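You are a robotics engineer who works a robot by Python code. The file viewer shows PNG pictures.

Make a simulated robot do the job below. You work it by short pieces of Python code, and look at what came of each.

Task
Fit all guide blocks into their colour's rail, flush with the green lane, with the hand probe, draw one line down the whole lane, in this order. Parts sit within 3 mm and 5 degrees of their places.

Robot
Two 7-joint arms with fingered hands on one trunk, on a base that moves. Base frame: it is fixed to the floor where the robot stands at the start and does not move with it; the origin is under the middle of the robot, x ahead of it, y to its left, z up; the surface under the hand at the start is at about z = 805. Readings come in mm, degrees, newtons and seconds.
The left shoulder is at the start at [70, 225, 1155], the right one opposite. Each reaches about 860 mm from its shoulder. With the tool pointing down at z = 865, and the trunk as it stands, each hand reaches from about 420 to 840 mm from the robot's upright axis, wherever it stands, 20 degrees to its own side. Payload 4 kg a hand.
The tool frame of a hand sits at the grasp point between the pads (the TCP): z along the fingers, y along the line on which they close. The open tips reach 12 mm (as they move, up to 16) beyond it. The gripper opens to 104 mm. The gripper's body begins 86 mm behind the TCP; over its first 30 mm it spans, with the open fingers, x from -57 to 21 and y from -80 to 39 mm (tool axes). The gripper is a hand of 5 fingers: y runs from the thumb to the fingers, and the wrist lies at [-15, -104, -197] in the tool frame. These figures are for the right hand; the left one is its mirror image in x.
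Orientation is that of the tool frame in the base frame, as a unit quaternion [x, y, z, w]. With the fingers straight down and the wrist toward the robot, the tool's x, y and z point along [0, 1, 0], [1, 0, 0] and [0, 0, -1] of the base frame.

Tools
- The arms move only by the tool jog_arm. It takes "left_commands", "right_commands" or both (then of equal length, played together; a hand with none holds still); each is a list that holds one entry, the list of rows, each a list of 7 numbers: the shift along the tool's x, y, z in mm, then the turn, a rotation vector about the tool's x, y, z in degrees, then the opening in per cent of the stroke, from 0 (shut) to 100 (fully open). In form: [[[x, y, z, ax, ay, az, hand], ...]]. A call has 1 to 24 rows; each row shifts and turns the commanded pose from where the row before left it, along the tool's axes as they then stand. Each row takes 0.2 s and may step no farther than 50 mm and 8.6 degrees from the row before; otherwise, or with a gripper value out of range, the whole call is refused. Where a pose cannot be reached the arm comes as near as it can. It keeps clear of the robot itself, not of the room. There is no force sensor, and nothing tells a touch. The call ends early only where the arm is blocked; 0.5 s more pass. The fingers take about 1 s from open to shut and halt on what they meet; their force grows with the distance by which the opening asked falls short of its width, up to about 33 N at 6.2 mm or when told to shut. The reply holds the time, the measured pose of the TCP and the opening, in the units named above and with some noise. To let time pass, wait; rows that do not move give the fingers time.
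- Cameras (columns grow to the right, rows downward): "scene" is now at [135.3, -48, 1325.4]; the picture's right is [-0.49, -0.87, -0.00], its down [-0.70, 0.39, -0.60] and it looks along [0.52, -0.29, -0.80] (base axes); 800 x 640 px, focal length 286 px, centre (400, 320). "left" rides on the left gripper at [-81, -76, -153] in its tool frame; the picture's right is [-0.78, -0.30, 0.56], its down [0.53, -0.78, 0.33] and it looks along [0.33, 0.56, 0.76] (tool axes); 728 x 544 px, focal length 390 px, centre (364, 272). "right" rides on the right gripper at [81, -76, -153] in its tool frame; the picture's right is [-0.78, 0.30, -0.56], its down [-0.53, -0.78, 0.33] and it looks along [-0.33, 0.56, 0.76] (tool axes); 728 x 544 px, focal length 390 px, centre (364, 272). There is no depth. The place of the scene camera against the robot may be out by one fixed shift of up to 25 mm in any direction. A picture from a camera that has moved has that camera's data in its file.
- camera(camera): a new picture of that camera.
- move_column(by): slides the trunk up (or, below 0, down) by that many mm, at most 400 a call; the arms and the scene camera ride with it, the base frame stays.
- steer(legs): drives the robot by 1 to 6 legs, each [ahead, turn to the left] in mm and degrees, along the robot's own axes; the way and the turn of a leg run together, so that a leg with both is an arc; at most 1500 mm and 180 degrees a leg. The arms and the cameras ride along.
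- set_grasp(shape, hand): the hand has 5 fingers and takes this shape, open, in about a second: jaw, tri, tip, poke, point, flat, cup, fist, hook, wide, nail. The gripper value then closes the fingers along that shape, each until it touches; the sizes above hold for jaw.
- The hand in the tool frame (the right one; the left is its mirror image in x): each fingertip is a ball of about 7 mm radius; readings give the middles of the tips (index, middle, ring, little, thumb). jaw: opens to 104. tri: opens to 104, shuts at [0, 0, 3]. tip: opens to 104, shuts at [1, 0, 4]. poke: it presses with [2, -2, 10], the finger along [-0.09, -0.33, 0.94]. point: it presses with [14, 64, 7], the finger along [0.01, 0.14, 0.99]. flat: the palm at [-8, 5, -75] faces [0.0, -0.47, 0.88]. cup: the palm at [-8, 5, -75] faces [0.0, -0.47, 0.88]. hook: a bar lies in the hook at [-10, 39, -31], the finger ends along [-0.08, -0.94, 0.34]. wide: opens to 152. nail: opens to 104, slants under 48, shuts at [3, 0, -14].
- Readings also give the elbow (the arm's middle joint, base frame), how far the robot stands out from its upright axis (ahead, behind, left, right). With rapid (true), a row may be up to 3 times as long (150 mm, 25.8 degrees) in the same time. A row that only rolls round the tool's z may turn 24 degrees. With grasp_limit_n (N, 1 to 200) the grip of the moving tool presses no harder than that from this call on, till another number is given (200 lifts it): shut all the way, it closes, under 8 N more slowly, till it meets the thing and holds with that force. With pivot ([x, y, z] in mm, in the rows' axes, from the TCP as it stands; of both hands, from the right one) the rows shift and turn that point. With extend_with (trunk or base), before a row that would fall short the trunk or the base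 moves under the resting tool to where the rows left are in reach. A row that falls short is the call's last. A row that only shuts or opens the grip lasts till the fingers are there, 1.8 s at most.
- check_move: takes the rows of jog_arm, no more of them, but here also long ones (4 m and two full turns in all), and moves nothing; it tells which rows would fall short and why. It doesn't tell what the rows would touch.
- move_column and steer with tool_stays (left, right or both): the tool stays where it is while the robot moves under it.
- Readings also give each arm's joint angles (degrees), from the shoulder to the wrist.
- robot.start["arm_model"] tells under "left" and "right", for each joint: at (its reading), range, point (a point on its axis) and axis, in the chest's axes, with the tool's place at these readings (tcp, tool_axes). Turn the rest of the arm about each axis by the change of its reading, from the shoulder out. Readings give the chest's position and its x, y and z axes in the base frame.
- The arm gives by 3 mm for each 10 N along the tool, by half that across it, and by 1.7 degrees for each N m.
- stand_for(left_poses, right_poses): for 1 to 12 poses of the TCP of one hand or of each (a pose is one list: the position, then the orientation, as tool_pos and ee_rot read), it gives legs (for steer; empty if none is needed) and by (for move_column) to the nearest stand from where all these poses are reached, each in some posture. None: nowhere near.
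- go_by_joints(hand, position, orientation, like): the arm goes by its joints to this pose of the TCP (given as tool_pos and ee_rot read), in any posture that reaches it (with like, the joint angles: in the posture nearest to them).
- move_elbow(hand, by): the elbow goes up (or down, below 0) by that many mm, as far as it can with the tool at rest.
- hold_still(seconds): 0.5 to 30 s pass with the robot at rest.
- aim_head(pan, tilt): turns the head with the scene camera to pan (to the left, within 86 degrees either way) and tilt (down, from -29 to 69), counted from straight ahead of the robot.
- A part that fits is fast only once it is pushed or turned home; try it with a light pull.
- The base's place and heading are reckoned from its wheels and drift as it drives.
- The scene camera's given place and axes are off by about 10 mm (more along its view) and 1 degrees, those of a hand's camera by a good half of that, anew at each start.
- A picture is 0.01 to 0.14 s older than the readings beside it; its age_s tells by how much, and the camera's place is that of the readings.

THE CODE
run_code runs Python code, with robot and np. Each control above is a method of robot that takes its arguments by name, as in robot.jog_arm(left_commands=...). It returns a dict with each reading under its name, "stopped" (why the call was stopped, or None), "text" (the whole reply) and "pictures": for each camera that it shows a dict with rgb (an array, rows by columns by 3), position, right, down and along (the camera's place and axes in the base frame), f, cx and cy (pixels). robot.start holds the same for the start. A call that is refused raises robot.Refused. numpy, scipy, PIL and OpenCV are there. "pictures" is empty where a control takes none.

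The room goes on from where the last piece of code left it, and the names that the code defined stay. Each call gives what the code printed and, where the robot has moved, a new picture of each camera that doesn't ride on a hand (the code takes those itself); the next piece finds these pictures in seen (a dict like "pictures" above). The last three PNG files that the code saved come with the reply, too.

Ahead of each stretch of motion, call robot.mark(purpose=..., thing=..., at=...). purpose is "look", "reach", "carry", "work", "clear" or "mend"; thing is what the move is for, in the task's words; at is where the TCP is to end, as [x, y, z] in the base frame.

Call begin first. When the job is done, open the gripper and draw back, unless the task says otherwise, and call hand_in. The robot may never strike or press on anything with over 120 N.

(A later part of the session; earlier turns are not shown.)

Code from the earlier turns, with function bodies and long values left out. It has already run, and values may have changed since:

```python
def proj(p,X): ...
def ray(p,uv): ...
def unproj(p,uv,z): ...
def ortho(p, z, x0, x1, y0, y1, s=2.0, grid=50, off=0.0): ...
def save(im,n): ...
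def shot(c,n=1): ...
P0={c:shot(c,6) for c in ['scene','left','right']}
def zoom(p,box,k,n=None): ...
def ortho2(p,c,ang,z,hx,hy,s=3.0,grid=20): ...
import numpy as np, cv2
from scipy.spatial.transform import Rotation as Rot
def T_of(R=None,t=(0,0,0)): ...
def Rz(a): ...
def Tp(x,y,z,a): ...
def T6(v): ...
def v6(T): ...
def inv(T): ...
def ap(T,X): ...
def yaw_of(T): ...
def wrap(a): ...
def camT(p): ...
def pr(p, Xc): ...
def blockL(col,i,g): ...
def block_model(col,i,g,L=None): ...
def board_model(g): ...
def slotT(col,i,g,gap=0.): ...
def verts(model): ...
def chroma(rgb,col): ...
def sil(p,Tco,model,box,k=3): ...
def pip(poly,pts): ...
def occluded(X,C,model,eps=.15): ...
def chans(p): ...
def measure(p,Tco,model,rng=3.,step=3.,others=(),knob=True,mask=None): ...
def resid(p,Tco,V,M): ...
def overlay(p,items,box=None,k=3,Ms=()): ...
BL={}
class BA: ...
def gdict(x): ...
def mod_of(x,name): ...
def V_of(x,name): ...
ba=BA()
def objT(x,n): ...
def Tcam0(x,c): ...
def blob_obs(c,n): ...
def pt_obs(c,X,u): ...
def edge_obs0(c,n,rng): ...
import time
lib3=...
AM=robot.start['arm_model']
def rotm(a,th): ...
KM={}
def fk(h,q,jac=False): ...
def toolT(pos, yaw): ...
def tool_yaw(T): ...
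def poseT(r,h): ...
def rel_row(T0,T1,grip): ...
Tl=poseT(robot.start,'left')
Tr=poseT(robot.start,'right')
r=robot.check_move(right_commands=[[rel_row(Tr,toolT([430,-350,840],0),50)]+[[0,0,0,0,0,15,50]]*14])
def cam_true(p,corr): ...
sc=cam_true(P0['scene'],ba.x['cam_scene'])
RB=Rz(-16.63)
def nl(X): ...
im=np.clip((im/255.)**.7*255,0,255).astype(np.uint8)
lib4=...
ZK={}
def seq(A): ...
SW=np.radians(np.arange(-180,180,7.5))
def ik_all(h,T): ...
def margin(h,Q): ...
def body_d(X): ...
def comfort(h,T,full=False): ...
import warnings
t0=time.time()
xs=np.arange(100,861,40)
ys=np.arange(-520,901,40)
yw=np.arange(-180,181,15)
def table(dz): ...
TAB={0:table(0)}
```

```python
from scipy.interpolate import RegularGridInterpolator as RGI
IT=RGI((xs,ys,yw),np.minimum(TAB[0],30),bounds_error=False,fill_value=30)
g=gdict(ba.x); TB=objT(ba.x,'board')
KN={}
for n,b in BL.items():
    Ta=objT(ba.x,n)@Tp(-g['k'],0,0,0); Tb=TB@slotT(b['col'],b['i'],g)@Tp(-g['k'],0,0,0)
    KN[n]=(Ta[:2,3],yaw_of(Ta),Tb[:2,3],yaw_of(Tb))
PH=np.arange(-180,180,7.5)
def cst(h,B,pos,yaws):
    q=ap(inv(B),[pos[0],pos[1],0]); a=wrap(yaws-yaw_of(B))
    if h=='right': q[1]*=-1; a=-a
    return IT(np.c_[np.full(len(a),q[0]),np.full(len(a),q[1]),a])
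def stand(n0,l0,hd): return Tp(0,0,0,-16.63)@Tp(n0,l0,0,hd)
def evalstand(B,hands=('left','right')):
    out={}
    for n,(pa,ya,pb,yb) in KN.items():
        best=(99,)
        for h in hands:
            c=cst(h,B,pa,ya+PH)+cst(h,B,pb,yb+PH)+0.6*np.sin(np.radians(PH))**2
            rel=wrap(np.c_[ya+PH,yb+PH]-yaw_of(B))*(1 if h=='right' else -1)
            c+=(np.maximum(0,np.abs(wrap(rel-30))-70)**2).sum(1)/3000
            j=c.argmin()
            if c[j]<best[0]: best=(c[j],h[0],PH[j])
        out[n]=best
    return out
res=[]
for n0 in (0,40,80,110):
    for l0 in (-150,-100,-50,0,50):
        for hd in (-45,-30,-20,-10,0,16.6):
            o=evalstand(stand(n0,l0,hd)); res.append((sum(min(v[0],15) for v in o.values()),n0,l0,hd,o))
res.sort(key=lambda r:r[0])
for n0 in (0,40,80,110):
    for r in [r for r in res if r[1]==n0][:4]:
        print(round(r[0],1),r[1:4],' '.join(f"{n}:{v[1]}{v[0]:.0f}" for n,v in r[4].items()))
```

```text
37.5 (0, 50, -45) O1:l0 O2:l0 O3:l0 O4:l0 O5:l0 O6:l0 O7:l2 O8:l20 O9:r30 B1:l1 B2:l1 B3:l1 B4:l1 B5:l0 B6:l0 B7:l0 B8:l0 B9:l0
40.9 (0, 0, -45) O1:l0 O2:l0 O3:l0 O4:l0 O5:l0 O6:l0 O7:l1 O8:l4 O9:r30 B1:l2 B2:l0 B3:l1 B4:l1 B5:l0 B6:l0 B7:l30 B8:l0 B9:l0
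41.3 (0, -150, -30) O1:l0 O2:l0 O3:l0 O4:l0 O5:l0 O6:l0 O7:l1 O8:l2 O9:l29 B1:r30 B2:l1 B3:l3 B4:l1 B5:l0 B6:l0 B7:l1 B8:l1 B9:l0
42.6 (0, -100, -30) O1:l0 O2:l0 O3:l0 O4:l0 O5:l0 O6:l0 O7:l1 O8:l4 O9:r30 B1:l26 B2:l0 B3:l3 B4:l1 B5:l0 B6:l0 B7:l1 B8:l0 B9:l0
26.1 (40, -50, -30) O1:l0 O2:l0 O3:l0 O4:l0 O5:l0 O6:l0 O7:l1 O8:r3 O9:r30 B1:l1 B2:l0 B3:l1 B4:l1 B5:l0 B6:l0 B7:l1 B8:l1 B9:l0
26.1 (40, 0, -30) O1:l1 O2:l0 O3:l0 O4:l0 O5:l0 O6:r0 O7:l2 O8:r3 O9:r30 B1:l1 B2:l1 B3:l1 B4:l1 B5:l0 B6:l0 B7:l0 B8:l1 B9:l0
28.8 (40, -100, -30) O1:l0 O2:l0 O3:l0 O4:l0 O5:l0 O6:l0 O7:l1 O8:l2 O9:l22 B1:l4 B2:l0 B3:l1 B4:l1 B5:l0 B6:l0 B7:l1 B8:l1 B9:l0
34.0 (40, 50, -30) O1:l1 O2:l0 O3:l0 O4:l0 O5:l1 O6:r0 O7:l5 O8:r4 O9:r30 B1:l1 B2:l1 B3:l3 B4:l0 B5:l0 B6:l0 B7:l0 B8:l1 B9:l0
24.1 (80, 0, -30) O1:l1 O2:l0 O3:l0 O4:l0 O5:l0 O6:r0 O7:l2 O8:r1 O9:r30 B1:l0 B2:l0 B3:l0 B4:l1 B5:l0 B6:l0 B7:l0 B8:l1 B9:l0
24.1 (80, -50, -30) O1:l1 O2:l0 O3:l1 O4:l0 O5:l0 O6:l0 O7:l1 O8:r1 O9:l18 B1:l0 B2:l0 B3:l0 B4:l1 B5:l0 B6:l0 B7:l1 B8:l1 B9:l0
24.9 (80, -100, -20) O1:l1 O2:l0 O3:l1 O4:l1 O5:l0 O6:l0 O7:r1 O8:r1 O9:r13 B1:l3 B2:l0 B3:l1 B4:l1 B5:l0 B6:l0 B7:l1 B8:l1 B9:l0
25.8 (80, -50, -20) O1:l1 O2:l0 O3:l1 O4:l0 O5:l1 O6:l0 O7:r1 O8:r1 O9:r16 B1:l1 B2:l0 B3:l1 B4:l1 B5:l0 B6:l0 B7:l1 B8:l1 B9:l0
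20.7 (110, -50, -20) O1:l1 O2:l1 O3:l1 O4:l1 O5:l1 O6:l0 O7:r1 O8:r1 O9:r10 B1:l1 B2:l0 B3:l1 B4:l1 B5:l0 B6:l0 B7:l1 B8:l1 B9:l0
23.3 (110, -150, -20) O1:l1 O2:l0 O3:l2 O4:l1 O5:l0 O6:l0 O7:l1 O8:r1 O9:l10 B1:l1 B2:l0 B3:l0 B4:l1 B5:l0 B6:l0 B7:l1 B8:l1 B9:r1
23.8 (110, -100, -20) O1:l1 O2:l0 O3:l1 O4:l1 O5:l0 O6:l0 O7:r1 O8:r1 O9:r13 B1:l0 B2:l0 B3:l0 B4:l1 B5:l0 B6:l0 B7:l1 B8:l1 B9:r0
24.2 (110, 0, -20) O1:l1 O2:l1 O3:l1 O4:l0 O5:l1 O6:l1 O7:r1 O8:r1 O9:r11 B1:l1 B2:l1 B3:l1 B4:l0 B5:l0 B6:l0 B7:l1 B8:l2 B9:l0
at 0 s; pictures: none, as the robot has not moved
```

```python
B0=Tp(1.5,.9,0,.1)
o0=evalstand(B0,('right',)); o0l=evalstand(B0,('left',))
for S in [(60,-10,-30),(75,-10,-30),(70,-15,-38)]:
    oA=evalstand(stand(*S),('left',)); print(S)
    for n in sorted(KN,key=lambda n:(n[0],BL[n]['i'])):
        pa,ya,pb,yb=KN[n]
        print(n,'slot',BL[n]['i'],'rot %4.0f'%wrap(yb-ya),'| R0 %4.1f phi %6.1f pick %4.0f place %4.0f'%(o0[n][0],o0[n][2],wrap(ya+o0[n][2]),wrap(yb+o0[n][2])),'| L0 %4.1f'%o0l[n][0],'| LA %4.1f phi %6.1f pick %4.0f place %4.0f'%(oA[n][0],oA[n][2],wrap(ya+oA[n][2]),wrap(yb+oA[n][2])))
print(robot.mark.__doc__, robot.jog_arm.__doc__)
print([a for a in dir(robot) if not a.startswith('_')])
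```

```text
(60, -10, -30)
B4 slot 0 rot  146 | R0 16.4 phi  172.5 pick   10 place  156 | L0 32.1 | LA  0.7 phi   22.5 pick -140 place    6
B7 slot 1 rot  167 | R0  2.9 phi -172.5 pick    4 place  171 | L0  3.2 | LA  0.5 phi   15.0 pick -168 place   -2
B9 slot 2 rot   92 | R0  0.4 phi  135.0 pick   27 place  118 | L0 38.8 | LA  0.1 phi   -7.5 pick -116 place  -24
B5 slot 3 rot  -93 | R0 19.0 phi  -30.0 pick   46 place  -47 | L0 30.1 | LA  0.3 phi -142.5 pick  -66 place -159
B8 slot 4 rot  179 | R0  1.0 phi  -45.0 pick  120 place  -62 | L0 30.8 | LA  0.5 phi   15.0 pick  180 place   -2
B6 slot 5 rot  -90 | R0  0.1 phi   15.0 pick   88 place   -2 | L0 30.5 | LA  0.3 phi -150.0 pick  -77 place -167
B3 slot 6 rot   48 | R0 30.1 phi   15.0 pick  -50 place   -2 | L0 60.0 | LA  0.7 phi   15.0 pick  -50 place   -2
B2 slot 7 rot -148 | R0 30.2 phi  -15.0 pick  117 place  -32 | L0 60.6 | LA  0.4 phi -135.0 pick   -3 place -152
B1 slot 8 rot  -34 | R0 30.0 phi    0.0 pick   18 place  -17 | L0 60.0 | LA  0.4 phi  -30.0 pick  -12 place  -47
O3 slot 0 rot -162 | R0  2.0 phi    7.5 pick  -27 place  171 | L0 18.3 | LA  0.3 phi   30.0 pick   -4 place -167
O4 slot 1 rot  -56 | R0  1.4 phi  -97.5 pick  122 place   66 | L0  8.1 | LA  0.3 phi   30.0 pick -110 place -167
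O9 slot 2 rot   34 | R0 16.7 phi -135.0 pick   -5 place   28 | L0 31.3 | LA 30.5 phi -172.5 pick  -43 place   -9
O1 slot 3 rot   -3 | R0  0.5 phi  -60.0 pick  106 place  103 | L0 11.7 | LA  0.7 phi   37.5 pick -156 place -159
O7 slot 4 rot  144 | R0  0.4 phi  -45.0 pick  -25 place  118 | L0 60.4 | LA  1.8 phi  -15.0 pick    5 place  148
O2 slot 5 rot  -66 | R0  0.8 phi -120.0 pick  109 place   43 | L0 30.1 | LA  0.3 phi   30.0 pick -101 place -167
O6 slot 6 rot   -2 | R0  0.6 phi -120.0 pick   45 place   43 | L0 60.0 | LA  0.3 phi  142.5 pick  -52 place  -54
O8 slot 7 rot  137 | R0  0.4 phi  -45.0 pick  -19 place  118 | L0 60.3 | LA 23.0 phi  -30.0 pick   -4 place  133
O5 slot 8 rot -132 | R0  1.6 phi   -7.5 pick  -72 place  156 | L0 60.5 | LA  0.4 phi   45.0 pick  -20 place -152
(75, -10, -30)
B4 slot 0 rot  146 | R0 16.4 phi  172.5 pick   10 place  156 | L0 32.1 | LA  0.8 phi   22.5 pick -140 place    6
B7 slot 1 rot  167 | R0  2.9 phi -172.5 pick    4 place  171 | L0  3.2 | LA  0.5 phi   15.0 pick -168 place   -2
B9 slot 2 rot   92 | R0  0.4 phi  135.0 pick   27 place  118 | L0 38.8 | LA  0.1 phi   -7.5 pick -116 place  -24
B5 slot 3 rot  -93 | R0 19.0 phi  -30.0 pick   46 place  -47 | L0 30.1 | LA  0.3 phi -142.5 pick  -66 place -159
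B8 slot 4 rot  179 | R0  1.0 phi  -45.0 pick  120 place  -62 | L0 30.8 | LA  0.6 phi   15.0 pick  180 place   -2
B6 slot 5 rot  -90 | R0  0.1 phi   15.0 pick   88 place   -2 | L0 30.5 | LA  0.3 phi -150.0 pick  -77 place -167
B3 slot 6 rot   48 | R0 30.1 phi   15.0 pick  -50 place   -2 | L0 60.0 | LA  0.4 phi    0.0 pick  -65 place  -17
B2 slot 7 rot -148 | R0 30.2 phi  -15.0 pick  117 place  -32 | L0 60.6 | LA  0.3 phi -135.0 pick   -3 place -152
B1 slot 8 rot  -34 | R0 30.0 phi    0.0 pick   18 place  -17 | L0 60.0 | LA  0.3 phi  -30.0 pick  -12 place  -47
O3 slot 0 rot -162 | R0  2.0 phi    7.5 pick  -27 place  171 | L0 18.3 | LA  0.4 phi   30.0 pick   -4 place -167
O4 slot 1 rot  -56 | R0  1.4 phi  -97.5 pick  122 place   66 | L0  8.1 | LA  0.3 phi   30.0 pick -110 place -167
O9 slot 2 rot   34 | R0 16.7 phi -135.0 pick   -5 place   28 | L0 31.3 | LA 30.7 phi -165.0 pick  -35 place   -2
O1 slot 3 rot   -3 | R0  0.5 phi  -60.0 pick  106 place  103 | L0 11.7 | LA  0.9 phi   37.5 pick -156 place -159
O7 slot 4 rot  144 | R0  0.4 phi  -45.0 pick  -25 place  118 | L0 60.4 | LA  1.7 phi   -7.5 pick   12 place  156
O2 slot 5 rot  -66 | R0  0.8 phi -120.0 pick  109 place   43 | L0 30.1 | LA  0.4 phi   22.5 pick -109 place -174
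O6 slot 6 rot   -2 | R0  0.6 phi -120.0 pick   45 place   43 | L0 60.0 | LA  0.3 phi   45.0 pick -150 place -152
O8 slot 7 rot  137 | R0  0.4 phi  -45.0 pick  -19 place  118 | L0 60.3 | LA 24.0 phi  -30.0 pick   -4 place  133
O5 slot 8 rot -132 | R0  1.6 phi   -7.5 pick  -72 place  156 | L0 60.5 | LA  0.4 phi   45.0 pick  -20 place -152
(70, -15, -38)
B4 slot 0 rot  146 | R0 16.4 phi  172.5 pick   10 place  156 | L0 32.1 | LA  0.9 phi -172.5 pick   25 place  171
B7 slot 1 rot  167 | R0  2.9 phi -172.5 pick    4 place  171 | L0  3.2 | LA 30.5 phi -165.0 pick   12 place  178
B9 slot 2 rot   92 | R0  0.4 phi  135.0 pick   27 place  118 | L0 38.8 | LA  0.4 phi    0.0 pick -108 place  -17
B5 slot 3 rot  -93 | R0 19.0 phi  -30.0 pick   46 place  -47 | L0 30.1 | LA  0.3 phi -150.0 pick  -74 place -167
B8 slot 4 rot  179 | R0  1.0 phi  -45.0 pick  120 place  -62 | L0 30.8 | LA  0.5 phi   15.0 pick  180 place   -2
B6 slot 5 rot  -90 | R0  0.1 phi   15.0 pick   88 place   -2 | L0 30.5 | LA  0.2 phi -157.5 pick  -84 place -174
B3 slot 6 rot   48 | R0 30.1 phi   15.0 pick  -50 place   -2 | L0 60.0 | LA  0.1 phi    0.0 pick  -65 place  -17
B2 slot 7 rot -148 | R0 30.2 phi  -15.0 pick  117 place  -32 | L0 60.6 | LA  0.2 phi -142.5 pick  -11 place -159
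B1 slot 8 rot  -34 | R0 30.0 phi    0.0 pick   18 place  -17 | L0 60.0 | LA  0.1 phi  -22.5 pick   -5 place  -39
O3 slot 0 rot -162 | R0  2.0 phi    7.5 pick  -27 place  171 | L0 18.3 | LA  0.5 phi   15.0 pick  -19 place  178
O4 slot 1 rot  -56 | R0  1.4 phi  -97.5 pick  122 place   66 | L0  8.1 | LA  0.3 phi   22.5 pick -118 place -174
O9 slot 2 rot   34 | R0 16.7 phi -135.0 pick   -5 place   28 | L0 31.3 | LA 24.1 phi -172.5 pick  -43 place   -9
O1 slot 3 rot   -3 | R0  0.5 phi  -60.0 pick  106 place  103 | L0 11.7 | LA  0.9 phi   30.0 pick -164 place -167
O7 slot 4 rot  144 | R0  0.4 phi  -45.0 pick  -25 place  118 | L0 60.4 | LA  1.0 phi    0.0 pick   20 place  163
O2 slot 5 rot  -66 | R0  0.8 phi -120.0 pick  109 place   43 | L0 30.1 | LA  0.3 phi   22.5 pick -109 place -174
O6 slot 6 rot   -2 | R0  0.6 phi -120.0 pick   45 place   43 | L0 60.0 | LA  0.2 phi  157.5 pick  -37 place  -39
O8 slot 7 rot  137 | R0  0.4 phi  -45.0 pick  -19 place  118 | L0 60.3 | LA  2.9 phi  -22.5 pick    3 place  141
O5 slot 8 rot -132 | R0  1.6 phi   -7.5 pick  -72 place  156 | L0 60.5 | LA  0.2 phi   30.0 pick  -35 place -167
None None
['Refused', 'start']
at 0 s; pictures: none, as the robot has not moved
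```

```python
TAB[100]=table(100)
ITS={k:RGI((xs,ys,yw),np.minimum(TAB[k],30),bounds_error=False,fill_value=30) for k in TAB}
IT=ITS[100]
o0=evalstand(B0,('right',))
for S in [(65,-10,-30),(75,10,-30)]:
    oA=evalstand(stand(*S),('left',)); print(S)
    for n in sorted(KN,key=lambda n:(n[0],BL[n]['i'])):
        pa,ya,pb,yb=KN[n]
        print(n,'slot',BL[n]['i'],'rot %4.0f'%wrap(yb-ya),'| R0 %4.1f phi %6.1f pick %4.0f place %4.0f'%(o0[n][0],o0[n][2],wrap(ya+o0[n][2]),wrap(yb+o0[n][2])),'| LA %4.1f phi %6.1f pick %4.0f place %4.0f'%(oA[n][0],oA[n][2],wrap(ya+oA[n][2]),wrap(yb+oA[n][2])))
pa,ya,pb,yb=KN['O9']
for y in range(-60,21,10):
    print(y,[ (round(comfort('right',toolT([pa[0],pa[1],829-1156-dz],y)),1),round(comfort('right',toolT([pb[0],pb[1],845-1156-dz],y+34)),1)) for dz in (0,50,100)])
```

```text
(65, -10, -30)
B4 slot 0 rot  146 | R0 23.3 phi  172.5 pick   10 place  156 | LA  0.8 phi    7.5 pick -155 place   -9
B7 slot 1 rot  167 | R0  3.0 phi -172.5 pick    4 place  171 | LA  0.5 phi   15.0 pick -168 place   -2
B9 slot 2 rot   92 | R0  0.4 phi  135.0 pick   27 place  118 | LA  0.1 phi   -7.5 pick -116 place  -24
B5 slot 3 rot  -93 | R0 28.8 phi  -22.5 pick   54 place  -39 | LA  0.3 phi -142.5 pick  -66 place -159
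B8 slot 4 rot  179 | R0  1.0 phi  -52.5 pick  112 place  -69 | LA  0.5 phi   15.0 pick  180 place   -2
B6 slot 5 rot  -90 | R0  0.0 phi    0.0 pick   73 place  -17 | LA  0.3 phi -142.5 pick  -69 place -159
B3 slot 6 rot   48 | R0 30.1 phi   15.0 pick  -50 place   -2 | LA  1.4 phi   22.5 pick  -42 place    6
B2 slot 7 rot -148 | R0 30.1 phi  -22.5 pick  109 place  -39 | LA  0.6 phi -120.0 pick   12 place -137
B1 slot 8 rot  -34 | R0 30.0 phi    0.0 pick   18 place  -17 | LA  1.2 phi  -15.0 pick    3 place  -32
O3 slot 0 rot -162 | R0  3.4 phi   15.0 pick  -19 place  178 | LA  0.3 phi   30.0 pick   -4 place -167
O4 slot 1 rot  -56 | R0  0.8 phi -172.5 pick   47 place   -9 | LA  0.3 phi   37.5 pick -103 place -159
O9 slot 2 rot   34 | R0  9.7 phi -172.5 pick  -43 place   -9 | LA 30.5 phi  135.0 pick  -95 place  -62
O1 slot 3 rot   -3 | R0  0.5 phi  -60.0 pick  106 place  103 | LA  0.3 phi   37.5 pick -156 place -159
O7 slot 4 rot  144 | R0  0.4 phi  -45.0 pick  -25 place  118 | LA  2.6 phi  -22.5 pick   -3 place  141
O2 slot 5 rot  -66 | R0  0.3 phi -150.0 pick   79 place   13 | LA  0.3 phi   37.5 pick  -94 place -159
O6 slot 6 rot   -2 | R0  0.2 phi -157.5 pick    8 place    6 | LA  0.3 phi  150.0 pick  -45 place  -47
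O8 slot 7 rot  137 | R0  0.4 phi  -45.0 pick  -19 place  118 | LA 30.9 phi  150.0 pick  176 place  -47
O5 slot 8 rot -132 | R0  2.0 phi    7.5 pick  -57 place  171 | LA  0.5 phi   60.0 pick   -5 place -137
(75, 10, -30)
B4 slot 0 rot  146 | R0 23.3 phi  172.5 pick   10 place  156 | LA  0.4 phi    0.0 pick -162 place  -17
B7 slot 1 rot  167 | R0  3.0 phi -172.5 pick    4 place  171 | LA  0.5 phi   15.0 pick -168 place   -2
B9 slot 2 rot   92 | R0  0.4 phi  135.0 pick   27 place  118 | LA  0.1 phi   -7.5 pick -116 place  -24
B5 slot 3 rot  -93 | R0 28.8 phi  -22.5 pick   54 place  -39 | LA  0.3 phi -142.5 pick  -66 place -159
B8 slot 4 rot  179 | R0  1.0 phi  -52.5 pick  112 place  -69 | LA  0.6 phi   15.0 pick  180 place   -2
B6 slot 5 rot  -90 | R0  0.0 phi    0.0 pick   73 place  -17 | LA  0.3 phi -135.0 pick  -62 place -152
B3 slot 6 rot   48 | R0 30.1 phi   15.0 pick  -50 place   -2 | LA  1.3 phi   15.0 pick  -50 place   -2
B2 slot 7 rot -148 | R0 30.1 phi  -22.5 pick  109 place  -39 | LA  0.9 phi -120.0 pick   12 place -137
B1 slot 8 rot  -34 | R0 30.0 phi    0.0 pick   18 place  -17 | LA  1.1 phi  -30.0 pick  -12 place  -47
O3 slot 0 rot -162 | R0  3.4 phi   15.0 pick  -19 place  178 | LA  0.3 phi   30.0 pick   -4 place -167
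O4 slot 1 rot  -56 | R0  0.8 phi -172.5 pick   47 place   -9 | LA  0.3 phi   30.0 pick -110 place -167
O9 slot 2 rot   34 | R0  9.7 phi -172.5 pick  -43 place   -9 | LA 30.4 phi  135.0 pick  -95 place  -62
O1 slot 3 rot   -3 | R0  0.5 phi  -60.0 pick  106 place  103 | LA  0.4 phi   37.5 pick -156 place -159
O7 slot 4 rot  144 | R0  0.4 phi  -45.0 pick  -25 place  118 | LA  3.2 phi  -30.0 pick  -10 place  133
O2 slot 5 rot  -66 | R0  0.3 phi -150.0 pick   79 place   13 | LA  0.3 phi   37.5 pick  -94 place -159
O6 slot 6 rot   -2 | R0  0.2 phi -157.5 pick    8 place    6 | LA  0.3 phi   45.0 pick -150 place -152
O8 slot 7 rot  137 | R0  0.4 phi  -45.0 pick  -19 place  118 | LA 31.1 phi  150.0 pick  176 place  -47
O5 slot 8 rot -132 | R0  2.0 phi    7.5 pick  -57 place  171 | LA  0.7 phi   60.0 pick   -5 place -137
-60 [(np.float64(1.1), np.float64(52.6)), (np.float64(2.8), np.float64(1.6)), (np.float64(6.3), np.float64(0.7))]
-50 [(np.float64(0.6), np.float64(52.4)), (np.float64(2.1), np.float64(1.5)), (np.float64(5.1), np.float64(0.7))]
-40 [(np.float64(0.6), np.float64(52.3)), (np.float64(1.9), np.float64(1.5)), (np.float64(4.8), np.float64(0.7))]
-30 [(np.float64(0.8), np.float64(52.2)), (np.float64(2.3), np.float64(1.3)), (np.float64(5.4), np.float64(0.6))]
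-20 [(np.float64(1.4), np.float64(52.0)), (np.float64(3.2), np.float64(1.2)), (99, np.float64(0.6))]
-10 [(np.float64(2.7), np.float64(1.6)), (np.float64(5.1), np.float64(1.0)), (99, np.float64(0.4))]
0 [(np.float64(5.1), np.float64(1.3)), (99, np.float64(0.7)), (99, np.float64(0.3))]
10 [(99, np.float64(0.9)), (99, np.float64(0.5)), (99, np.float64(0.1))]
20 [(99, np.float64(0.7)), (99, np.float64(0.3)), (99, np.float64(0.1))]
at 0 s; pictures: none, as the robot has not moved
```

```python
LOG=[]
def keep(r,tag=''):
    global LAST
    LAST={k:v for k,v in r.items() if k not in('pictures','text')}; LOG.append((tag,LAST)); return r
robot.mark(purpose='reach',thing='orange guide block',at=[556,-354,829])
r=keep(robot.move_column(by=60)); print(r['text'])
r=keep(robot.set_grasp(shape='tri',hand='right')); print(r['text'])
P1={c:shot(c,3) for c in ['scene','left','right']}
for c in P1: print(c,[(a['position'].tolist(),a['along'].tolist()) for a in P1[c]['all']])
save(P1['right']['rgb'],'a.png')
```

```text
clock: 1.3
left_tool_pos: [555.6, -29.9, 1187.3]
left_ee_rot: [0.707, 0.707, 0.0, 0.0]
left_finger_gap: 103.9
left_shape: jaw
left_fingertips: [[-5.2, 58.1, 2.3], [11.5, 58.6, 3.9], [28.3, 59.2, 0.3], [43.1, 56.6, -19.0], [0.4, -59.4, 1.7]]
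left_joint angles: [103.8, 12.3, -77.0, 90.1, -112.8, 97.2, -106.2]
left_elbow: [384.7, 277.9, 1298.3]
right_tool_pos: [364.7, -403.5, 1129.6]
right_ee_rot: [0.707, 0.707, 0.0, 0.0]
right_finger_gap: 103.5
right_shape: jaw
right_fingertips: [[6.2, 58.0, 2.6], [-11.0, 58.7, 3.9], [-27.9, 59.3, 0.3], [-43.8, 57.3, -19.3], [0.0, -58.2, 2.0]]
right_joint angles: [35.6, 130.8, -32.7, 132.8, 106.8, -40.6, 23.0]
right_elbow: [-36.3, -483.3, 1391.8]
trunk travel left (down, up): [-710.0, 230.0]
robot x, y, heading: [1.5, 0.9, 0.1]
stands out: [632.0, 270.0, 342.0, 557.0]
chest position: [-0.2, -0.1, 1214.9]
chest axes: [[1.0, 0.0, -0.0004], [0.0, 1.0, 0.0001], [0.0004, -0.0001, 1.0]]
head pan, tilt: [-29.3, 53.4]
clock: 2.2
left_tool_pos: [555.3, -30.7, 1188.7]
left_ee_rot: [0.707, 0.707, 0.0, 0.0]
left_finger_gap: 103.9
left_shape: jaw
left_fingertips: [[-5.2, 58.1, 2.3], [11.5, 58.6, 3.9], [28.3, 59.2, 0.3], [43.1, 56.6, -19.0], [0.4, -59.4, 1.7]]
left_joint angles: [103.8, 12.3, -77.0, 90.0, -112.8, 97.2, -106.3]
left_elbow: [384.7, 277.9, 1298.3]
right_tool_pos: [365.4, -403.4, 1131.6]
right_ee_rot: [0.707, 0.707, 0.0, 0.0]
right_finger_gap: 101.8
right_shape: tri
right_fingertips: [[9.7, 57.8, 3.2], [-9.6, 59.2, 3.7], [-24.4, -7.3, -53.3], [-35.6, -9.4, -57.0], [0.0, -58.2, 2.0]]
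right_joint angles: [35.5, 130.7, -32.6, 132.7, 106.8, -40.7, 23.1]
right_elbow: [-38.7, -480.6, 1393.2]
trunk travel left (down, up): [-710.0, 230.0]
robot x, y, heading: [1.5, 0.9, 0.1]
stands out: [631.0, 270.0, 342.0, 557.0]
chest position: [-0.5, -0.2, 1214.9]
chest axes: [[1.0, 0.0, -0.0001], [0.0, 1.0, 0.0002], [0.0001, -0.0002, 1.0]]
head pan, tilt: [-29.3, 53.4]
scene [([135.2, -48.1, 1385.5], [0.5201, -0.2922, -0.8025]), ([135.2, -48.1, 1385.5], [0.5201, -0.2922, -0.8025]), ([135.2, -48.1, 1385.5], [0.5201, -0.2922, -0.8025])]
left [([477.6, -111.2, 1340.4], [0.5552, 0.3347, -0.7614]), ([477.6, -111.2, 1340.4], [0.5552, 0.3347, -0.7614]), ([477.6, -111.2, 1340.4], [0.5552, 0.3347, -0.7614])]
right [([287.9, -321.9, 1282.8], [0.5557, -0.3343, -0.7612]), ([287.9, -321.9, 1282.8], [0.5557, -0.3343, -0.7612]), ([287.9, -321.9, 1282.8], [0.5557, -0.3343, -0.7612])]
at 2 s; pictures: scene, a.png
```

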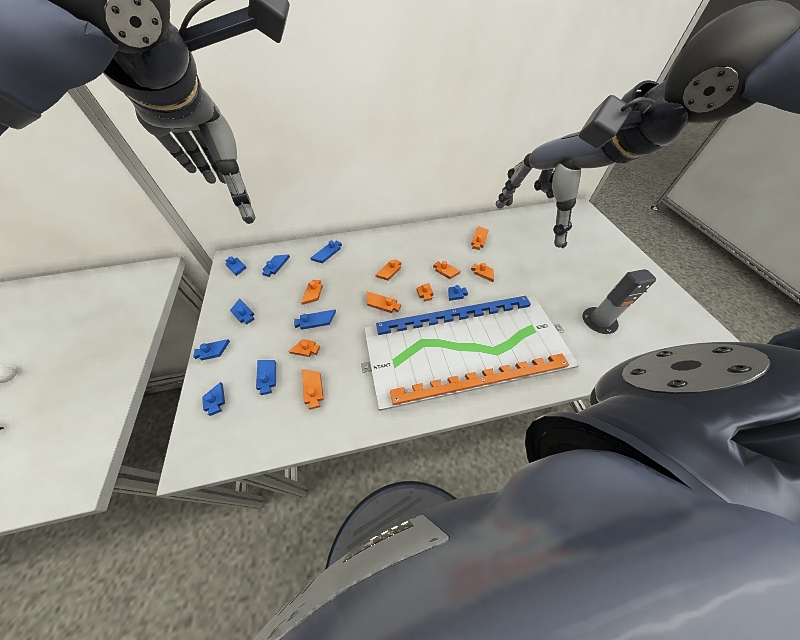

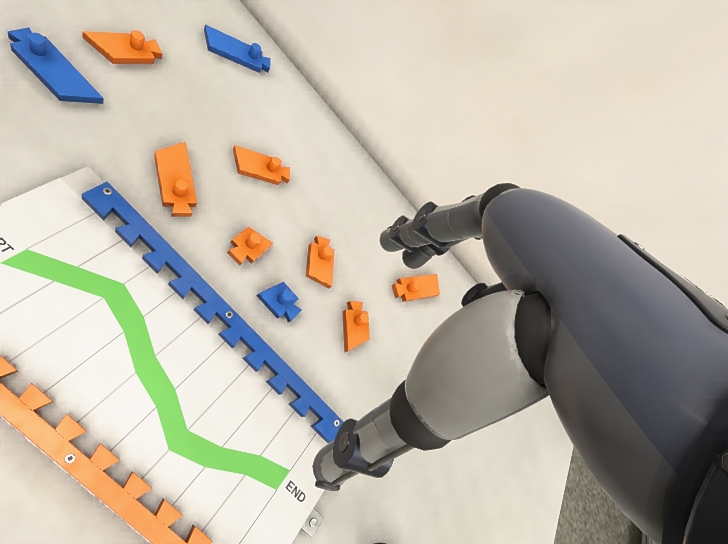

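```python
lib5=r'''
VIEWS=[]; STAND=0
def Tcam(x,v):
    T=v['Trep']@T6(x['cam_'+v['cam']])@T6(x[v['key']])
    if v['stand']:
        s=x['stand%d'%v['stand']]; T=Tp(s[0],s[1],0,s[2])@T
    return T
def ObjT(x,key):
    if key.endswith('p'):
        b=BL[key[:-1]]; v=x[key]; return objT(x,'board')@slotT(b['col'],b['i'],gdict(x))@Tp(v[0],v[1],0,v[2])
    return objT(x,key)
def name_of(key): return key if key=='board' else key[:2]
def new_view(p,cam,tag='',extra=None):
    v=dict(p=p,cam=cam,Trep=camT(p),stand=STAND,key='v%d'%len(VIEWS),tag=tag,obs=[],read=dict(LAST) if 'LAST' in globals() else None)
    if extra: v.update(extra)
    ba.add(v['key'],np.zeros(6),np.array([.6,.6,.6,.08,.08,.08])*(1 if cam!='scene' else .5)); VIEWS.append(v); return v
def make_obs(v,key,rng,others=()):
    p=v['p']; n=name_of(key); c=v['cam']
    Tw=ObjT(ba.x,key); Tco=inv(Tcam(ba.x,v))@Tw
    if key!='board':
        Xc=ap(Tco,[-20,0,5])
        if Xc[2]<40: return None
        u=pr(p,Xc)
        if not(-20<u[0]<p['rgb'].shape[1]+20 and -20<u[1]<p['rgb'].shape[0]+20): return None
    oth=[(inv(To)@Tw,mo) for To,mo in others]
    M=measure(p,Tco,mod_of(ba.x,n),rng=rng,others=oth,step=4.,mask=v.get('mask'))
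    if M is None or len(M['t'])<12: return None
    deps=['cam_'+c,v['key'],key,'zt','bias_'+c]+(['bh','gr'] if key=='board' else ['gb'])+(['board','bh','gr'] if key.endswith('p') else [])+(['stand%d'%v['stand']] if v['stand'] else [])
    return dict(deps=deps,f=lambda x:resid(p,inv(Tcam(x,v))@ObjT(x,key),V_of(x,n),M)+x['bias_'+c][M['typ']],sig=.6,M=M,cam=c,n=key,c=rng/4,view=v['key'])
def observe(v,keys,rng,held=None):
    out=[]
    for k in keys:
        oth=[]
        if held is not None: oth.append(held)
        if k=='board' or k.endswith('p'): oth+=[(ObjT(ba.x,q),mod_of(ba.x,name_of(q))) for q in keys if q!=k and (q=='board' or q.endswith('p')) and (k=='board' or q=='board' or (q[0]==k[0] and abs(BL[q[:2]]['i']-BL[k[:2]]['i'])==1))]
        o=make_obs(v,k,rng,oth)
        if o: out.append(o)
    v['obs']=out; v['keys']=list(keys); v['held']=held; return out
def track(v,keys,rngs=(7,5,3,2),held=None,free=()):
    for rng in rngs: ba.solve(free=[v['key']]+list(free),obs=observe(v,keys,rng,held),iters=3)
def allobs(vs=None): return [o for v in (VIEWS if vs is None else vs) for o in v['obs']]
def report(v): print(v['key'],v['cam'],v['tag'],ba.x[v['key']],' '.join('%s:%d/%.2f'%(o['n'],len(o['M']['t']),1.48*np.median(np.abs(o['f'](ba.x)))) for o in v['obs']))
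def show(v,box=None,k=2,name='a.png',extra=(),pts=False):
    Ti=inv(Tcam(ba.x,v))
    save(overlay(v['p'],[(Ti@ObjT(ba.x,o['n']),mod_of(ba.x,name_of(o['n']))) for o in v['obs']]+list(extra),box,k,[o['M'] for o in v['obs']] if pts else ()),name)
# ---- motion
def PT(q): return toolT(q[:3],q[3])@T6([0,0,0,q[4],q[5],0])
def Q_of(T,ref=0.):
    y=tool_yaw(T); y=ref+wrap(y-ref)
    for _ in range(3):
        e=v6(inv(toolT(T[:3,3],y))@T); y-=e[5]
    return np.r_[T[:3,3],y,e[3:5]]
def rounded(pts,r):
    pts=[np.array(a,float) for a in pts]; pts=[pts[0]]+[b for a,b in zip(pts,pts[1:]) if np.linalg.norm(a-b)>.01]; out=[pts[0]]
    for j in range(1,len(pts)-1):
        a,b,c=pts[j-1:j+2]; la,lc=np.linalg.norm(b-a),np.linalg.norm(c-b)
        ra=min(r,la*(.6 if j==1 else .5)); rc=min(r*1.5,lc*(.6 if j==len(pts)-2 else .5))
        p0=b+(a-b)/la*ra; p2=b+(c-b)/lc*rc
        out+=[(1-t)**2*p0+2*t*(1-t)*b+t*t*p2 for t in np.linspace(0,1,12)]
    out=np.array(out+[pts[-1]]); d=np.r_[0,np.cumsum(np.linalg.norm(np.diff(out,axis=0),axis=1))]
    s=np.linspace(0,max(d[-1],1e-6),600); return np.stack([np.interp(s,d,out[:,k]) for k in range(3)],1),s
def plan(q0,q1,via=(),g0=40,g1=40,hold0=0.,hold1=0.,r=30,vmax=46,vend=9,v0=16,amax=8.45,ghold=None):
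    X,s=rounded([q0[:3]]+list(via)+[q1[:3]],r); S=s[-1]
    u=np.clip((s-hold0)/max(S-hold0-hold1,1e-6),0,1) if S>1e-3 else np.linspace(0,1,len(s))
    A=q0[3:]+u[:,None]*(q1[3:]-q0[3:])
    vl=np.minimum(vmax,np.minimum(vend+1.3*(S-s),v0+1.5*s))
    dm=np.maximum(np.diff(s)/vl[1:],np.linalg.norm(np.diff(A,axis=0),axis=1)/amax); m=np.r_[0,np.cumsum(dm+1e-9)]
    n=max(1,int(np.ceil(m[-1]-.02))); ms=m[-1]*np.arange(1,n+1)/n
    Qs=np.stack([np.interp(ms,m,c) for c in np.c_[X,A].T],1); Qs[-1]=q1
    ug=np.clip((np.interp(ms,m,s)-(hold0 if ghold is None else ghold))/max(.6*S-hold0,1e-6),0,1); ug[-1]=1
    return [(q,g0+(g1-g0)*a) for q,a in zip(Qs,ug)]
def rows_of(q0,path):
    rows=[]; T=PT(q0)
    for q,g in path: T1=PT(q); rows.append(rel_row(T,T1,g)); T=T1
    return rows
def run(h,path,**kw):
    nch=int(np.ceil(len(path)/24)); per=int(np.ceil(len(path)/nch))
    for k in range(0,len(path),per):
        part=path[k:k+per]; r=keep(robot.jog_arm(**{h+'_commands':[rows_of(CQ[h],part)]},**kw))
        CQ[h]=part[-1][0].copy(); GR_[h]=part[-1][1]
        e=v6(inv(PT(CQ[h]))@poseT(r,h))
        if r['stopped'] or 'short' in r['text'] or np.abs(e[:3]).max()>6 or np.abs(e[3:]).max()>2.5:
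            print('!!',e,r['text']); raise RuntimeError('move fell short')
    print(h,'rows',len(path),'t',r['clock'],'cmd',CQ[h],'err(tool)',e,'gap',r[h+'_finger_gap'],'q',np.round(r[h+'_joint angles']).astype(int).tolist(),'chest z',r['chest position'][2])
    return r
def check(h,qs,g=40):
    path=[]; q0=CQ[h]; a=q0
    tot=sum(abs(b[3]-a_[3]) for a_,b in zip([q0]+list(qs),qs)); stp=max(30,tot/(23-len(qs)))
    for b in qs:
        n=max(1,int(np.ceil(abs(b[3]-a[3])/stp))); path+=[(a+(b-a)*(k+1)/n,g) for k in range(n)]; a=b
    r=robot.check_move(**{h+'_commands':[rows_of(q0,path)]}); return r['text'].split('\n')[0]
'''
open('lib5.py','w').write(lib5); exec(lib5)
CQ={'right':np.array([364.7,-403.3,1130.6,0,0,0.]),'left':np.array([555.3,-30.3,1187.7,0,0,0.])}; GR_={'right':100,'left':100}
STATE={n:n for n in BL}
def keys_now(): return ['board']+[k for k in STATE.values() if k]
for PP,tag in((P0,'start'),(P1,'raised')):
    for c in PP:
        v=new_view(PP[c],c,tag); track(v,keys_now(),(4,3,2))
for it in range(2):
    ba.solve(obs=allobs(),iters=2)
    for v in VIEWS: observe(v,v['keys'],2)
for v in VIEWS: report(v)
for k in ['gb','gr','cam_right','cam_left','cam_scene','zt','bh','board','O6']: print(k,ba.x[k],ba.sd[k])
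def chestT(): return T_of(np.array(LAST['chest axes']).T,LAST['chest position'])
def knobs(n):
    g=gdict(ba.x); b=BL[n]; S=np.eye(4)
    if STAND: s=ba.x['stand%d'%STAND]; S=inv(Tp(s[0],s[1],0,s[2]))
    return S@ObjT(ba.x,STATE[n] or n)@Tp(-g['k'],0,0,0),S@objT(ba.x,'board')@slotT(b['col'],b['i'],g)@Tp(-g['k'],0,0,0)
def options(h,n,step=15):
    Ta,Tb=knobs(n); Ci=inv(chestT()); out=[]
    for ph in np.arange(-180,180,step):
        ca,qa=comfort(h,Ci@toolT(Ta[:3,3]+[0,0,24],yaw_of(Ta)+ph),True); cb,qb=comfort(h,Ci@toolT(Tb[:3,3]+[0,0,40],yaw_of(Tb)+ph),True)
        if ca+cb<6: out.append((ph,round(wrap(yaw_of(Ta)+ph)),round(wrap(yaw_of(Tb)+ph)),round(float(ca),1),round(float(cb),1)))
    return out
for n in ['O6','O8','O5','O7','O9']: print(n,[tuple(float(a) for a in o) for o in options('right',n)])
```

```text
v0 scene start [ 0.02  0.02 -0.05  0.    0.   -0.  ] board:221/0.08 O1:30/0.22 O2:23/0.14 O3:25/0.10 O4:30/0.10 O5:24/0.13 O6:17/0.13 O7:23/0.11 O8:22/0.12 O9:19/0.14 B1:15/0.15 B2:20/0.09 B3:23/0.07 B4:21/0.12 B5:33/0.10 B6:37/0.13 B7:35/0.18 B8:31/0.09 B9:19/0.16
v1 left start [-0.24 -0.2  -0.14  0.02 -0.03  0.06] board:17/0.29 O1:30/0.19 O2:42/0.14 O3:54/0.11 O4:65/0.14 O5:58/0.16 B1:35/0.20 B2:50/0.16 B3:72/0.16 B4:44/0.23 B5:46/0.12 B6:59/0.25 B7:20/0.47 B8:73/0.16
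v2 right start [-0.6   0.56 -0.21 -0.02 -0.04 -0.03] board:612/0.09 O3:45/0.19 O4:59/0.13 O5:61/0.15 O6:44/0.10 O7:49/0.15 O8:48/0.11 O9:20/0.25 B3:52/0.19 B6:80/0.12 B9:44/0.13
v3 scene raised [-0.02 -0.03  0.05 -0.   -0.    0.  ] board:198/0.09 O1:26/0.20 O2:19/0.17 O3:20/0.11 O4:22/0.14 O5:19/0.13 O6:14/0.12 O7:17/0.08 O8:20/0.14 O9:20/0.16 B1:14/0.08 B2:21/0.16 B3:19/0.08 B4:21/0.23 B5:32/0.10 B6:27/0.13 B7:27/0.15 B8:24/0.06 B9:15/0.19
v4 left raised [ 0.31  0.07  0.17  0.    0.04 -0.06] board:20/0.07 O1:32/0.34 O2:38/0.21 O3:50/0.12 O4:51/0.21 O5:56/0.15 B1:32/0.15 B2:48/0.14 B3:69/0.16 B4:40/0.17 B5:40/0.14 B6:53/0.16 B8:67/0.11
v5 right raised [ 0.58 -0.51  0.16  0.01  0.03  0.02] board:565/0.09 O3:66/0.12 O4:54/0.16 O5:56/0.11 O6:38/0.08 O7:47/0.12 O8:46/0.14 O9:42/0.20 B3:63/0.13 B6:91/0.14 B9:40/0.13
gb [38.88 14.99 23.92 14.06 10.27 15.4   7.25 18.33 -1.52] [0.14 0.84 0.83 0.13 0.19 0.13 0.13 0.24 0.18]
gr [ 73.97  11.2   29.9  199.62  16.09  24.63  13.85  11.84] [0.08 0.19 0.1  0.18 0.3  0.31 0.06 0.08]
cam_right [-1.18  2.29 -4.93 -0.03 -0.52 -0.19] [2.61 2.64 2.82 0.18 0.13 0.24]
cam_left [ 2.81 -5.86  3.08  0.76  0.19 -0.25] [2.54 2.69 2.75 0.19 0.15 0.24]
cam_scene [  2.55  -2.65 -18.32  -0.66  -0.75   0.09] [3.26 2.49 2.75 0.07 0.19 0.25]
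zt [804.87] [2.3]
bh [9.71] [0.34]
board [ 359.67 -348.11  -16.63] [2.99 2.69 0.31]
O6 [ 540.36 -350.09  165.11] [3.01 2.76 0.64]
O6 [(-180.0, -15.0, -17.0, 0.0, 0.8), (-165.0, 0.0, -2.0, 0.0, 0.5), (-150.0, 15.0, 13.0, 0.0, 0.3), (-135.0, 30.0, 28.0, 0.0, 0.1), (-120.0, 45.0, 43.0, 0.0, 0.0), (-105.0, 60.0, 58.0, 0.0, 0.0), (-90.0, 75.0, 73.0, 0.0, 0.0), (-75.0, 90.0, 88.0, 0.0, 0.0), (-60.0, 105.0, 103.0, 0.5, 0.0), (-45.0, 120.0, 118.0, 2.2, 0.0), (-30.0, 135.0, 133.0, 4.4, 0.0), (15.0, -180.0, 178.0, 4.8, 0.3), (30.0, -165.0, -167.0, 2.7, 0.3), (45.0, -150.0, -152.0, 0.9, 0.4), (60.0, -135.0, -137.0, 0.3, 0.6), (75.0, -120.0, -122.0, 0.2, 0.8), (90.0, -105.0, -107.0, 0.1, 1.0), (105.0, -90.0, -92.0, 0.0, 1.2), (120.0, -75.0, -77.0, 0.0, 1.3), (135.0, -60.0, -62.0, 0.0, 1.1), (150.0, -45.0, -47.0, 0.0, 1.2), (165.0, -30.0, -32.0, 0.0, 1.1)]
O8 [(-165.0, -139.0, -2.0, 2.5, 0.3), (-150.0, -124.0, 13.0, 0.1, 0.1), (-135.0, -109.0, 28.0, 0.0, 0.0), (-120.0, -94.0, 43.0, 0.0, 0.0), (-105.0, -79.0, 58.0, 0.0, 0.0), (-90.0, -64.0, 73.0, 0.0, 0.0), (-75.0, -49.0, 88.0, 0.0, 0.0), (-60.0, -34.0, 103.0, 0.0, 0.0), (-45.0, -19.0, 118.0, 0.0, 0.0), (-30.0, -4.0, 133.0, 0.0, 0.0), (-15.0, 11.0, 148.0, 0.0, 0.1), (0.0, 26.0, 163.0, 0.0, 0.1), (15.0, 41.0, 178.0, 0.1, 0.3), (30.0, 56.0, -167.0, 2.6, 0.5)]
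O5 [(-30.0, -95.0, 133.0, 5.4, 0.0), (-15.0, -80.0, 148.0, 1.1, 0.0), (0.0, -65.0, 163.0, 0.0, 0.1), (15.0, -50.0, 178.0, 0.0, 0.2), (30.0, -35.0, -167.0, 0.0, 0.3), (45.0, -20.0, -152.0, 0.0, 0.3), (60.0, -5.0, -137.0, 0.0, 0.2), (75.0, 10.0, -122.0, 0.0, 0.1), (90.0, 25.0, -107.0, 0.0, 0.2), (105.0, 40.0, -92.0, 0.3, 0.5), (120.0, 55.0, -77.0, 3.4, 0.5)]
O7 [(-135.0, -115.0, 28.0, 1.0, 0.5), (-120.0, -100.0, 43.0, 0.0, 0.2), (-105.0, -85.0, 58.0, 0.0, 0.1), (-90.0, -70.0, 73.0, 0.0, 0.0), (-75.0, -55.0, 88.0, 0.0, 0.0), (-60.0, -40.0, 103.0, 0.0, 0.0), (-45.0, -25.0, 118.0, 0.0, 0.0), (-30.0, -10.0, 133.0, 0.0, 0.0), (-15.0, 5.0, 148.0, 0.0, 0.0), (0.0, 20.0, 163.0, 0.0, 0.0), (15.0, 35.0, 178.0, 0.0, 0.1), (30.0, 50.0, -167.0, 0.4, 0.2), (45.0, 65.0, -152.0, 3.8, 0.2)]
O9 [(-180.0, -51.0, -17.0, 2.5, 1.5), (-165.0, -36.0, -2.0, 2.4, 1.4), (-150.0, -21.0, 13.0, 3.6, 1.2), (165.0, -66.0, -32.0, 4.1, 1.8)]
at 2 s; pictures: none, as the robot has not moved
```

```python
# nominal camera in tool
NOM={}
for h in ('left','right'):
    Ts=[inv(poseT(robot.start,h))@camT(P0[h]),inv(poseT(LAST,h))@camT(P1[h])]
    print(h,[T[:3,3] for T in Ts])
    NOM[h]=T_of(Rot.from_matrix([T[:3,:3] for T in Ts]).mean().as_matrix(),[81 if h=='right' else -81,-76,-153]); print(NOM[h][:3,:3].T.round(4).tolist())
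def Ttc(h,x=None): return NOM[h]@T6((ba.x if x is None else x)['cam_'+h])
def tips_overlay(p,h,tips,box,k,name,Ts=None):
    im=cv2.resize(p['rgb'][box[1]:box[3],box[0]:box[2]],None,fx=k,fy=k,interpolation=cv2.INTER_CUBIC).copy()
    for T,c in (Ts or ((NOM[h],(255,0,0)),(Ttc(h),(0,255,0)))):
        for t in [tips[0],tips[1],tips[4]]:
            Xc=ap(inv(T),t); d=Xc/np.linalg.norm(Xc); e1=np.cross(d,[1,0,0]); e1/=np.linalg.norm(e1); e2=np.cross(d,e1); a=np.linspace(0,2*np.pi,40)[:,None]
            u=(pr(p,Xc+7*(np.cos(a)*e1+np.sin(a)*e2))-box[:2]+.5)*k-.5
            cv2.polylines(im,[np.round(u*16).astype(np.int32)],True,c,1,cv2.LINE_AA,4)
    save(im,name)
tips_overlay(P1['right'],'right',LAST['right_fingertips'],(290,190,480,510),4,'a.png')
tips_overlay(P1['left'],'left',LAST['left_fingertips'],(260,210,450,544),4,'b.png')
Ta,Tb=knobs('O6')
qa=np.r_[Ta[:2,3],805+24+45,yaw_of(Ta)-165,0,0]; qb=np.r_[Tb[:2,3],815+24+40,wrap(yaw_of(Tb)-165),0,0]
print(qa,qb,check('right',[qa,qa-[0,0,45,0,0,0],qa,qb,qb-[0,0,40,0,0,0]]))
```

```text
left [array([ -81. ,  -77.7, -152.5]), array([ -80.5,  -77.7, -151.7])]
[[-0.776, -0.2966, 0.5566], [0.5348, -0.7772, 0.3316], [0.3343, 0.555, 0.7617]]
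right [array([  80.7,  -75.3, -153.3]), array([  81.5,  -77.5, -151.2])]
[[-0.7758, 0.2959, -0.5573], [-0.535, -0.7767, 0.3323], [-0.3345, 0.556, 0.7609]]
[ 555.25 -354.05  874.      0.11    0.      0.  ] [ 280.66 -408.    879.     -1.63    0.      0.  ] every row is in reach
at 2 s; pictures: scene, a.png, b.png
```

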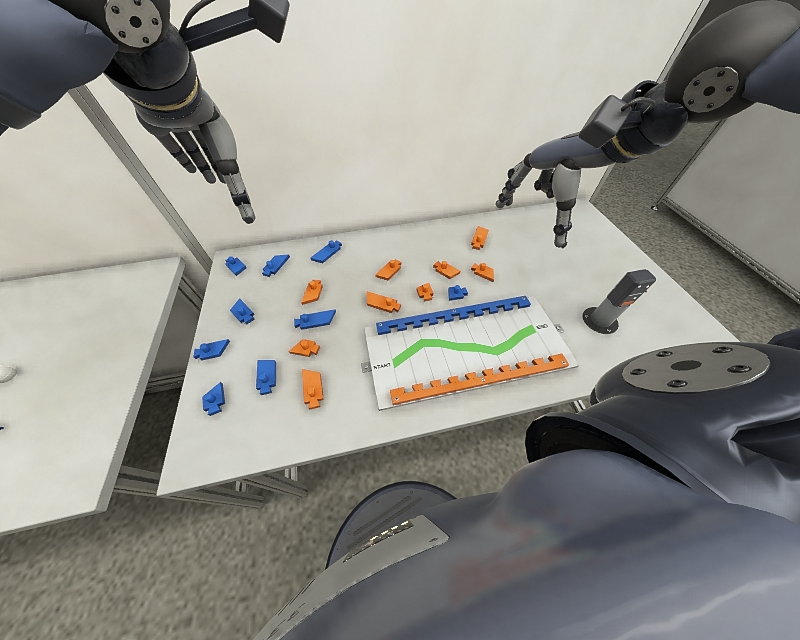

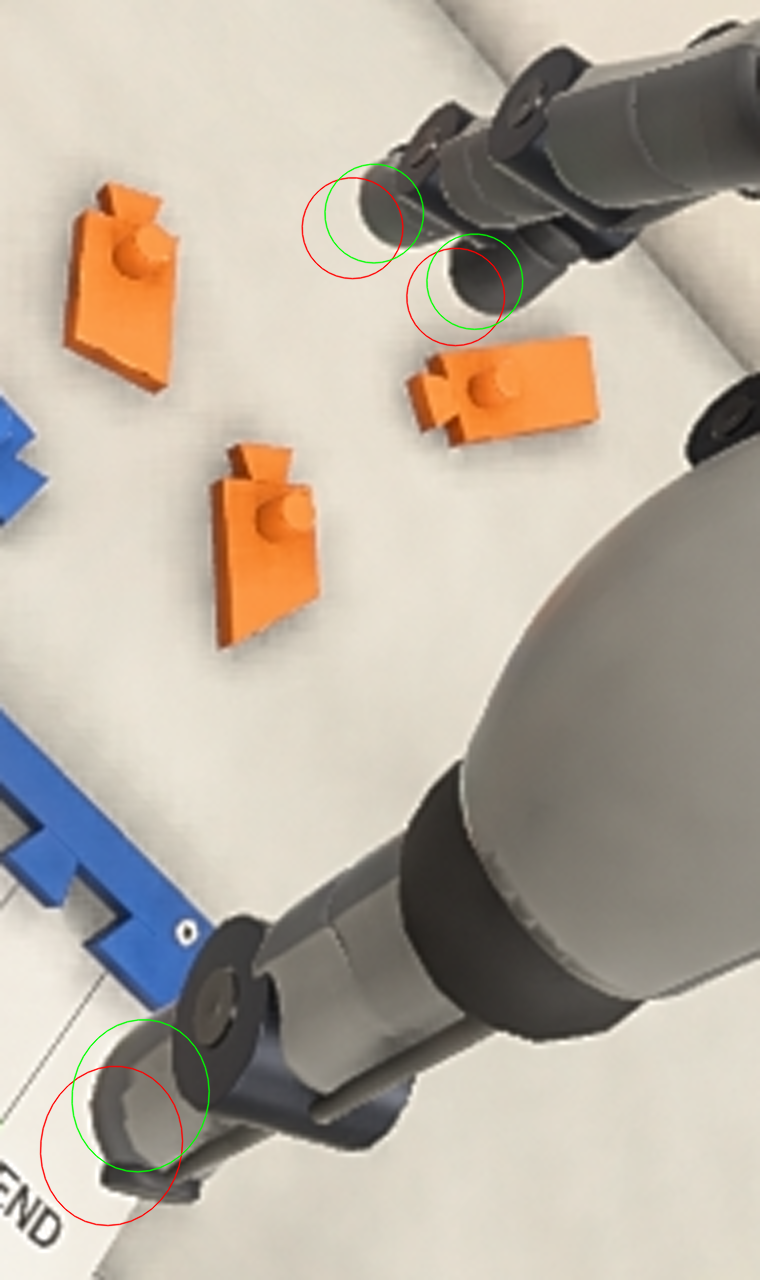

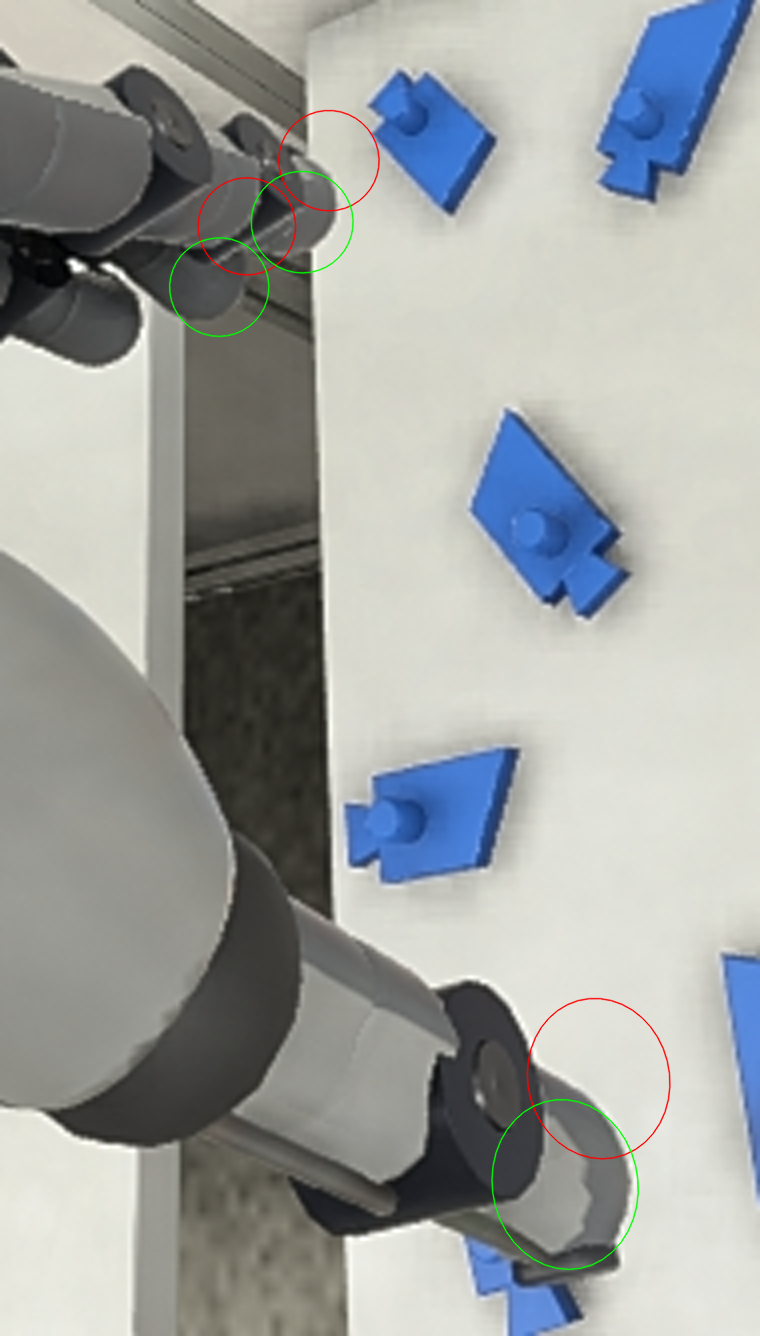

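```python
EXTRA=[]
def tip_obs(h,p,tips,box,k,pts,sig=2.5):
    X=np.array([tips[0],tips[1],tips[4]]); U=(np.array(pts,float)+.5)/k-.5+box
    EXTRA.append(dict(deps=['cam_'+h],f=lambda x:(pr(p,ap(inv(Ttc(h,x)),X))-U).ravel(),sig=sig,c=10.))
tip_obs('right',P1['right'],LAST['right_fingertips'],(290,190),4,[(405,203),(495,269),(159,1102)],4)
tip_obs('left',P1['left'],LAST['left_fingertips'],(260,210),4,[(288,207),(200,275),(556,1178)],4)
ba.solve(obs=allobs()+EXTRA,iters=3)
for k in ['cam_right','cam_left','cam_scene','zt','bh','board','O6']: print(k,ba.x[k],ba.sd[k])
for o in EXTRA: print(o['f'](ba.x))
Ta,Tb=knobs('O6'); ZG=23.5
qa=np.r_[Ta[:2,3],Ta[2,3]+ZG+45,yaw_of(Ta)-165,0,0]
path=plan(CQ['right'],qa,via=[qa[:3]+[-25,-6,70]],g0=100,g1=40,r=80)
for q,g_ in path: print(q,round(g_))
robot.mark(purpose='reach',thing='orange guide block',at=[float(a) for a in qa[:3]-[0,0,45]])
r=run('right',path); print(r['right_fingertips'])
v=new_view(shot('right'),'right','hover O6',dict(cq=CQ['right'].copy())); track(v,keys_now(),(9,7,5,3,2)); report(v); show(v)
```

```text
cam_right [-3.45  3.07 -3.25 -0.04 -0.53 -0.19] [1.08 0.91 1.55 0.13 0.1  0.16]
cam_left [ 3.99 -4.29  5.23  0.76  0.2  -0.24] [1.01 0.92 1.4  0.14 0.12 0.16]
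cam_scene [  2.05  -0.46 -16.47  -0.66  -0.75   0.09] [1.7  1.07 1.44 0.07 0.13 0.16]
zt [802.13] [1.39]
bh [9.69] [0.34]
board [ 359.28 -347.37  -16.64] [1.16 1.05 0.2 ]
O6 [ 539.95 -349.37  165.11] [1.2  0.99 0.6 ]
[-3.65  0.91 -0.98  1.59  0.55 -1.96]
[ 0.99  0.67  2.16  0.14 -0.46  0.12]
[ 383.66 -398.25 1108.79    0.01    0.      0.  ] 91
[ 410.3  -391.16 1078.14    0.02    0.      0.  ] 79
[ 436.94 -384.06 1047.49    0.04    0.      0.  ] 66
[ 463.58 -376.97 1016.85    0.05    0.      0.  ] 53
[ 490.02 -369.94  986.02    0.06    0.      0.  ] 41
[ 514.72 -363.42  953.69    0.08    0.      0.  ] 40
[ 535.95 -357.93  918.83    0.09    0.      0.  ] 40
[ 549.91 -354.51  884.4     0.1     0.      0.  ] 40
[ 554.83 -353.33  870.63    0.11    0.      0.  ] 40
right rows 9 t 4.5 cmd [ 554.83 -353.33  870.63    0.11    0.      0.  ] err(tool) [-0.17 -0.93  1.13  0.16  0.    0.11] gap 40.5 q [-65, 126, 26, 103, 40, -25, 86] chest z 1213.7
[[9.2, 28.0, 3.7], [-8.8, 28.2, 4.0], [-25.2, -6.5, -55.3], [-36.3, -8.0, -61.6], [0.2, -28.9, 2.9]]
v6 right hover O6 [-0.32  0.05 -0.03  0.02 -0.1   0.02] board:175/0.16 O4:140/0.27 O5:102/0.25 O6:101/0.24 O7:13/0.28 O8:78/0.37 B9:93/0.42
at 5 s; pictures: scene, a.png
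```

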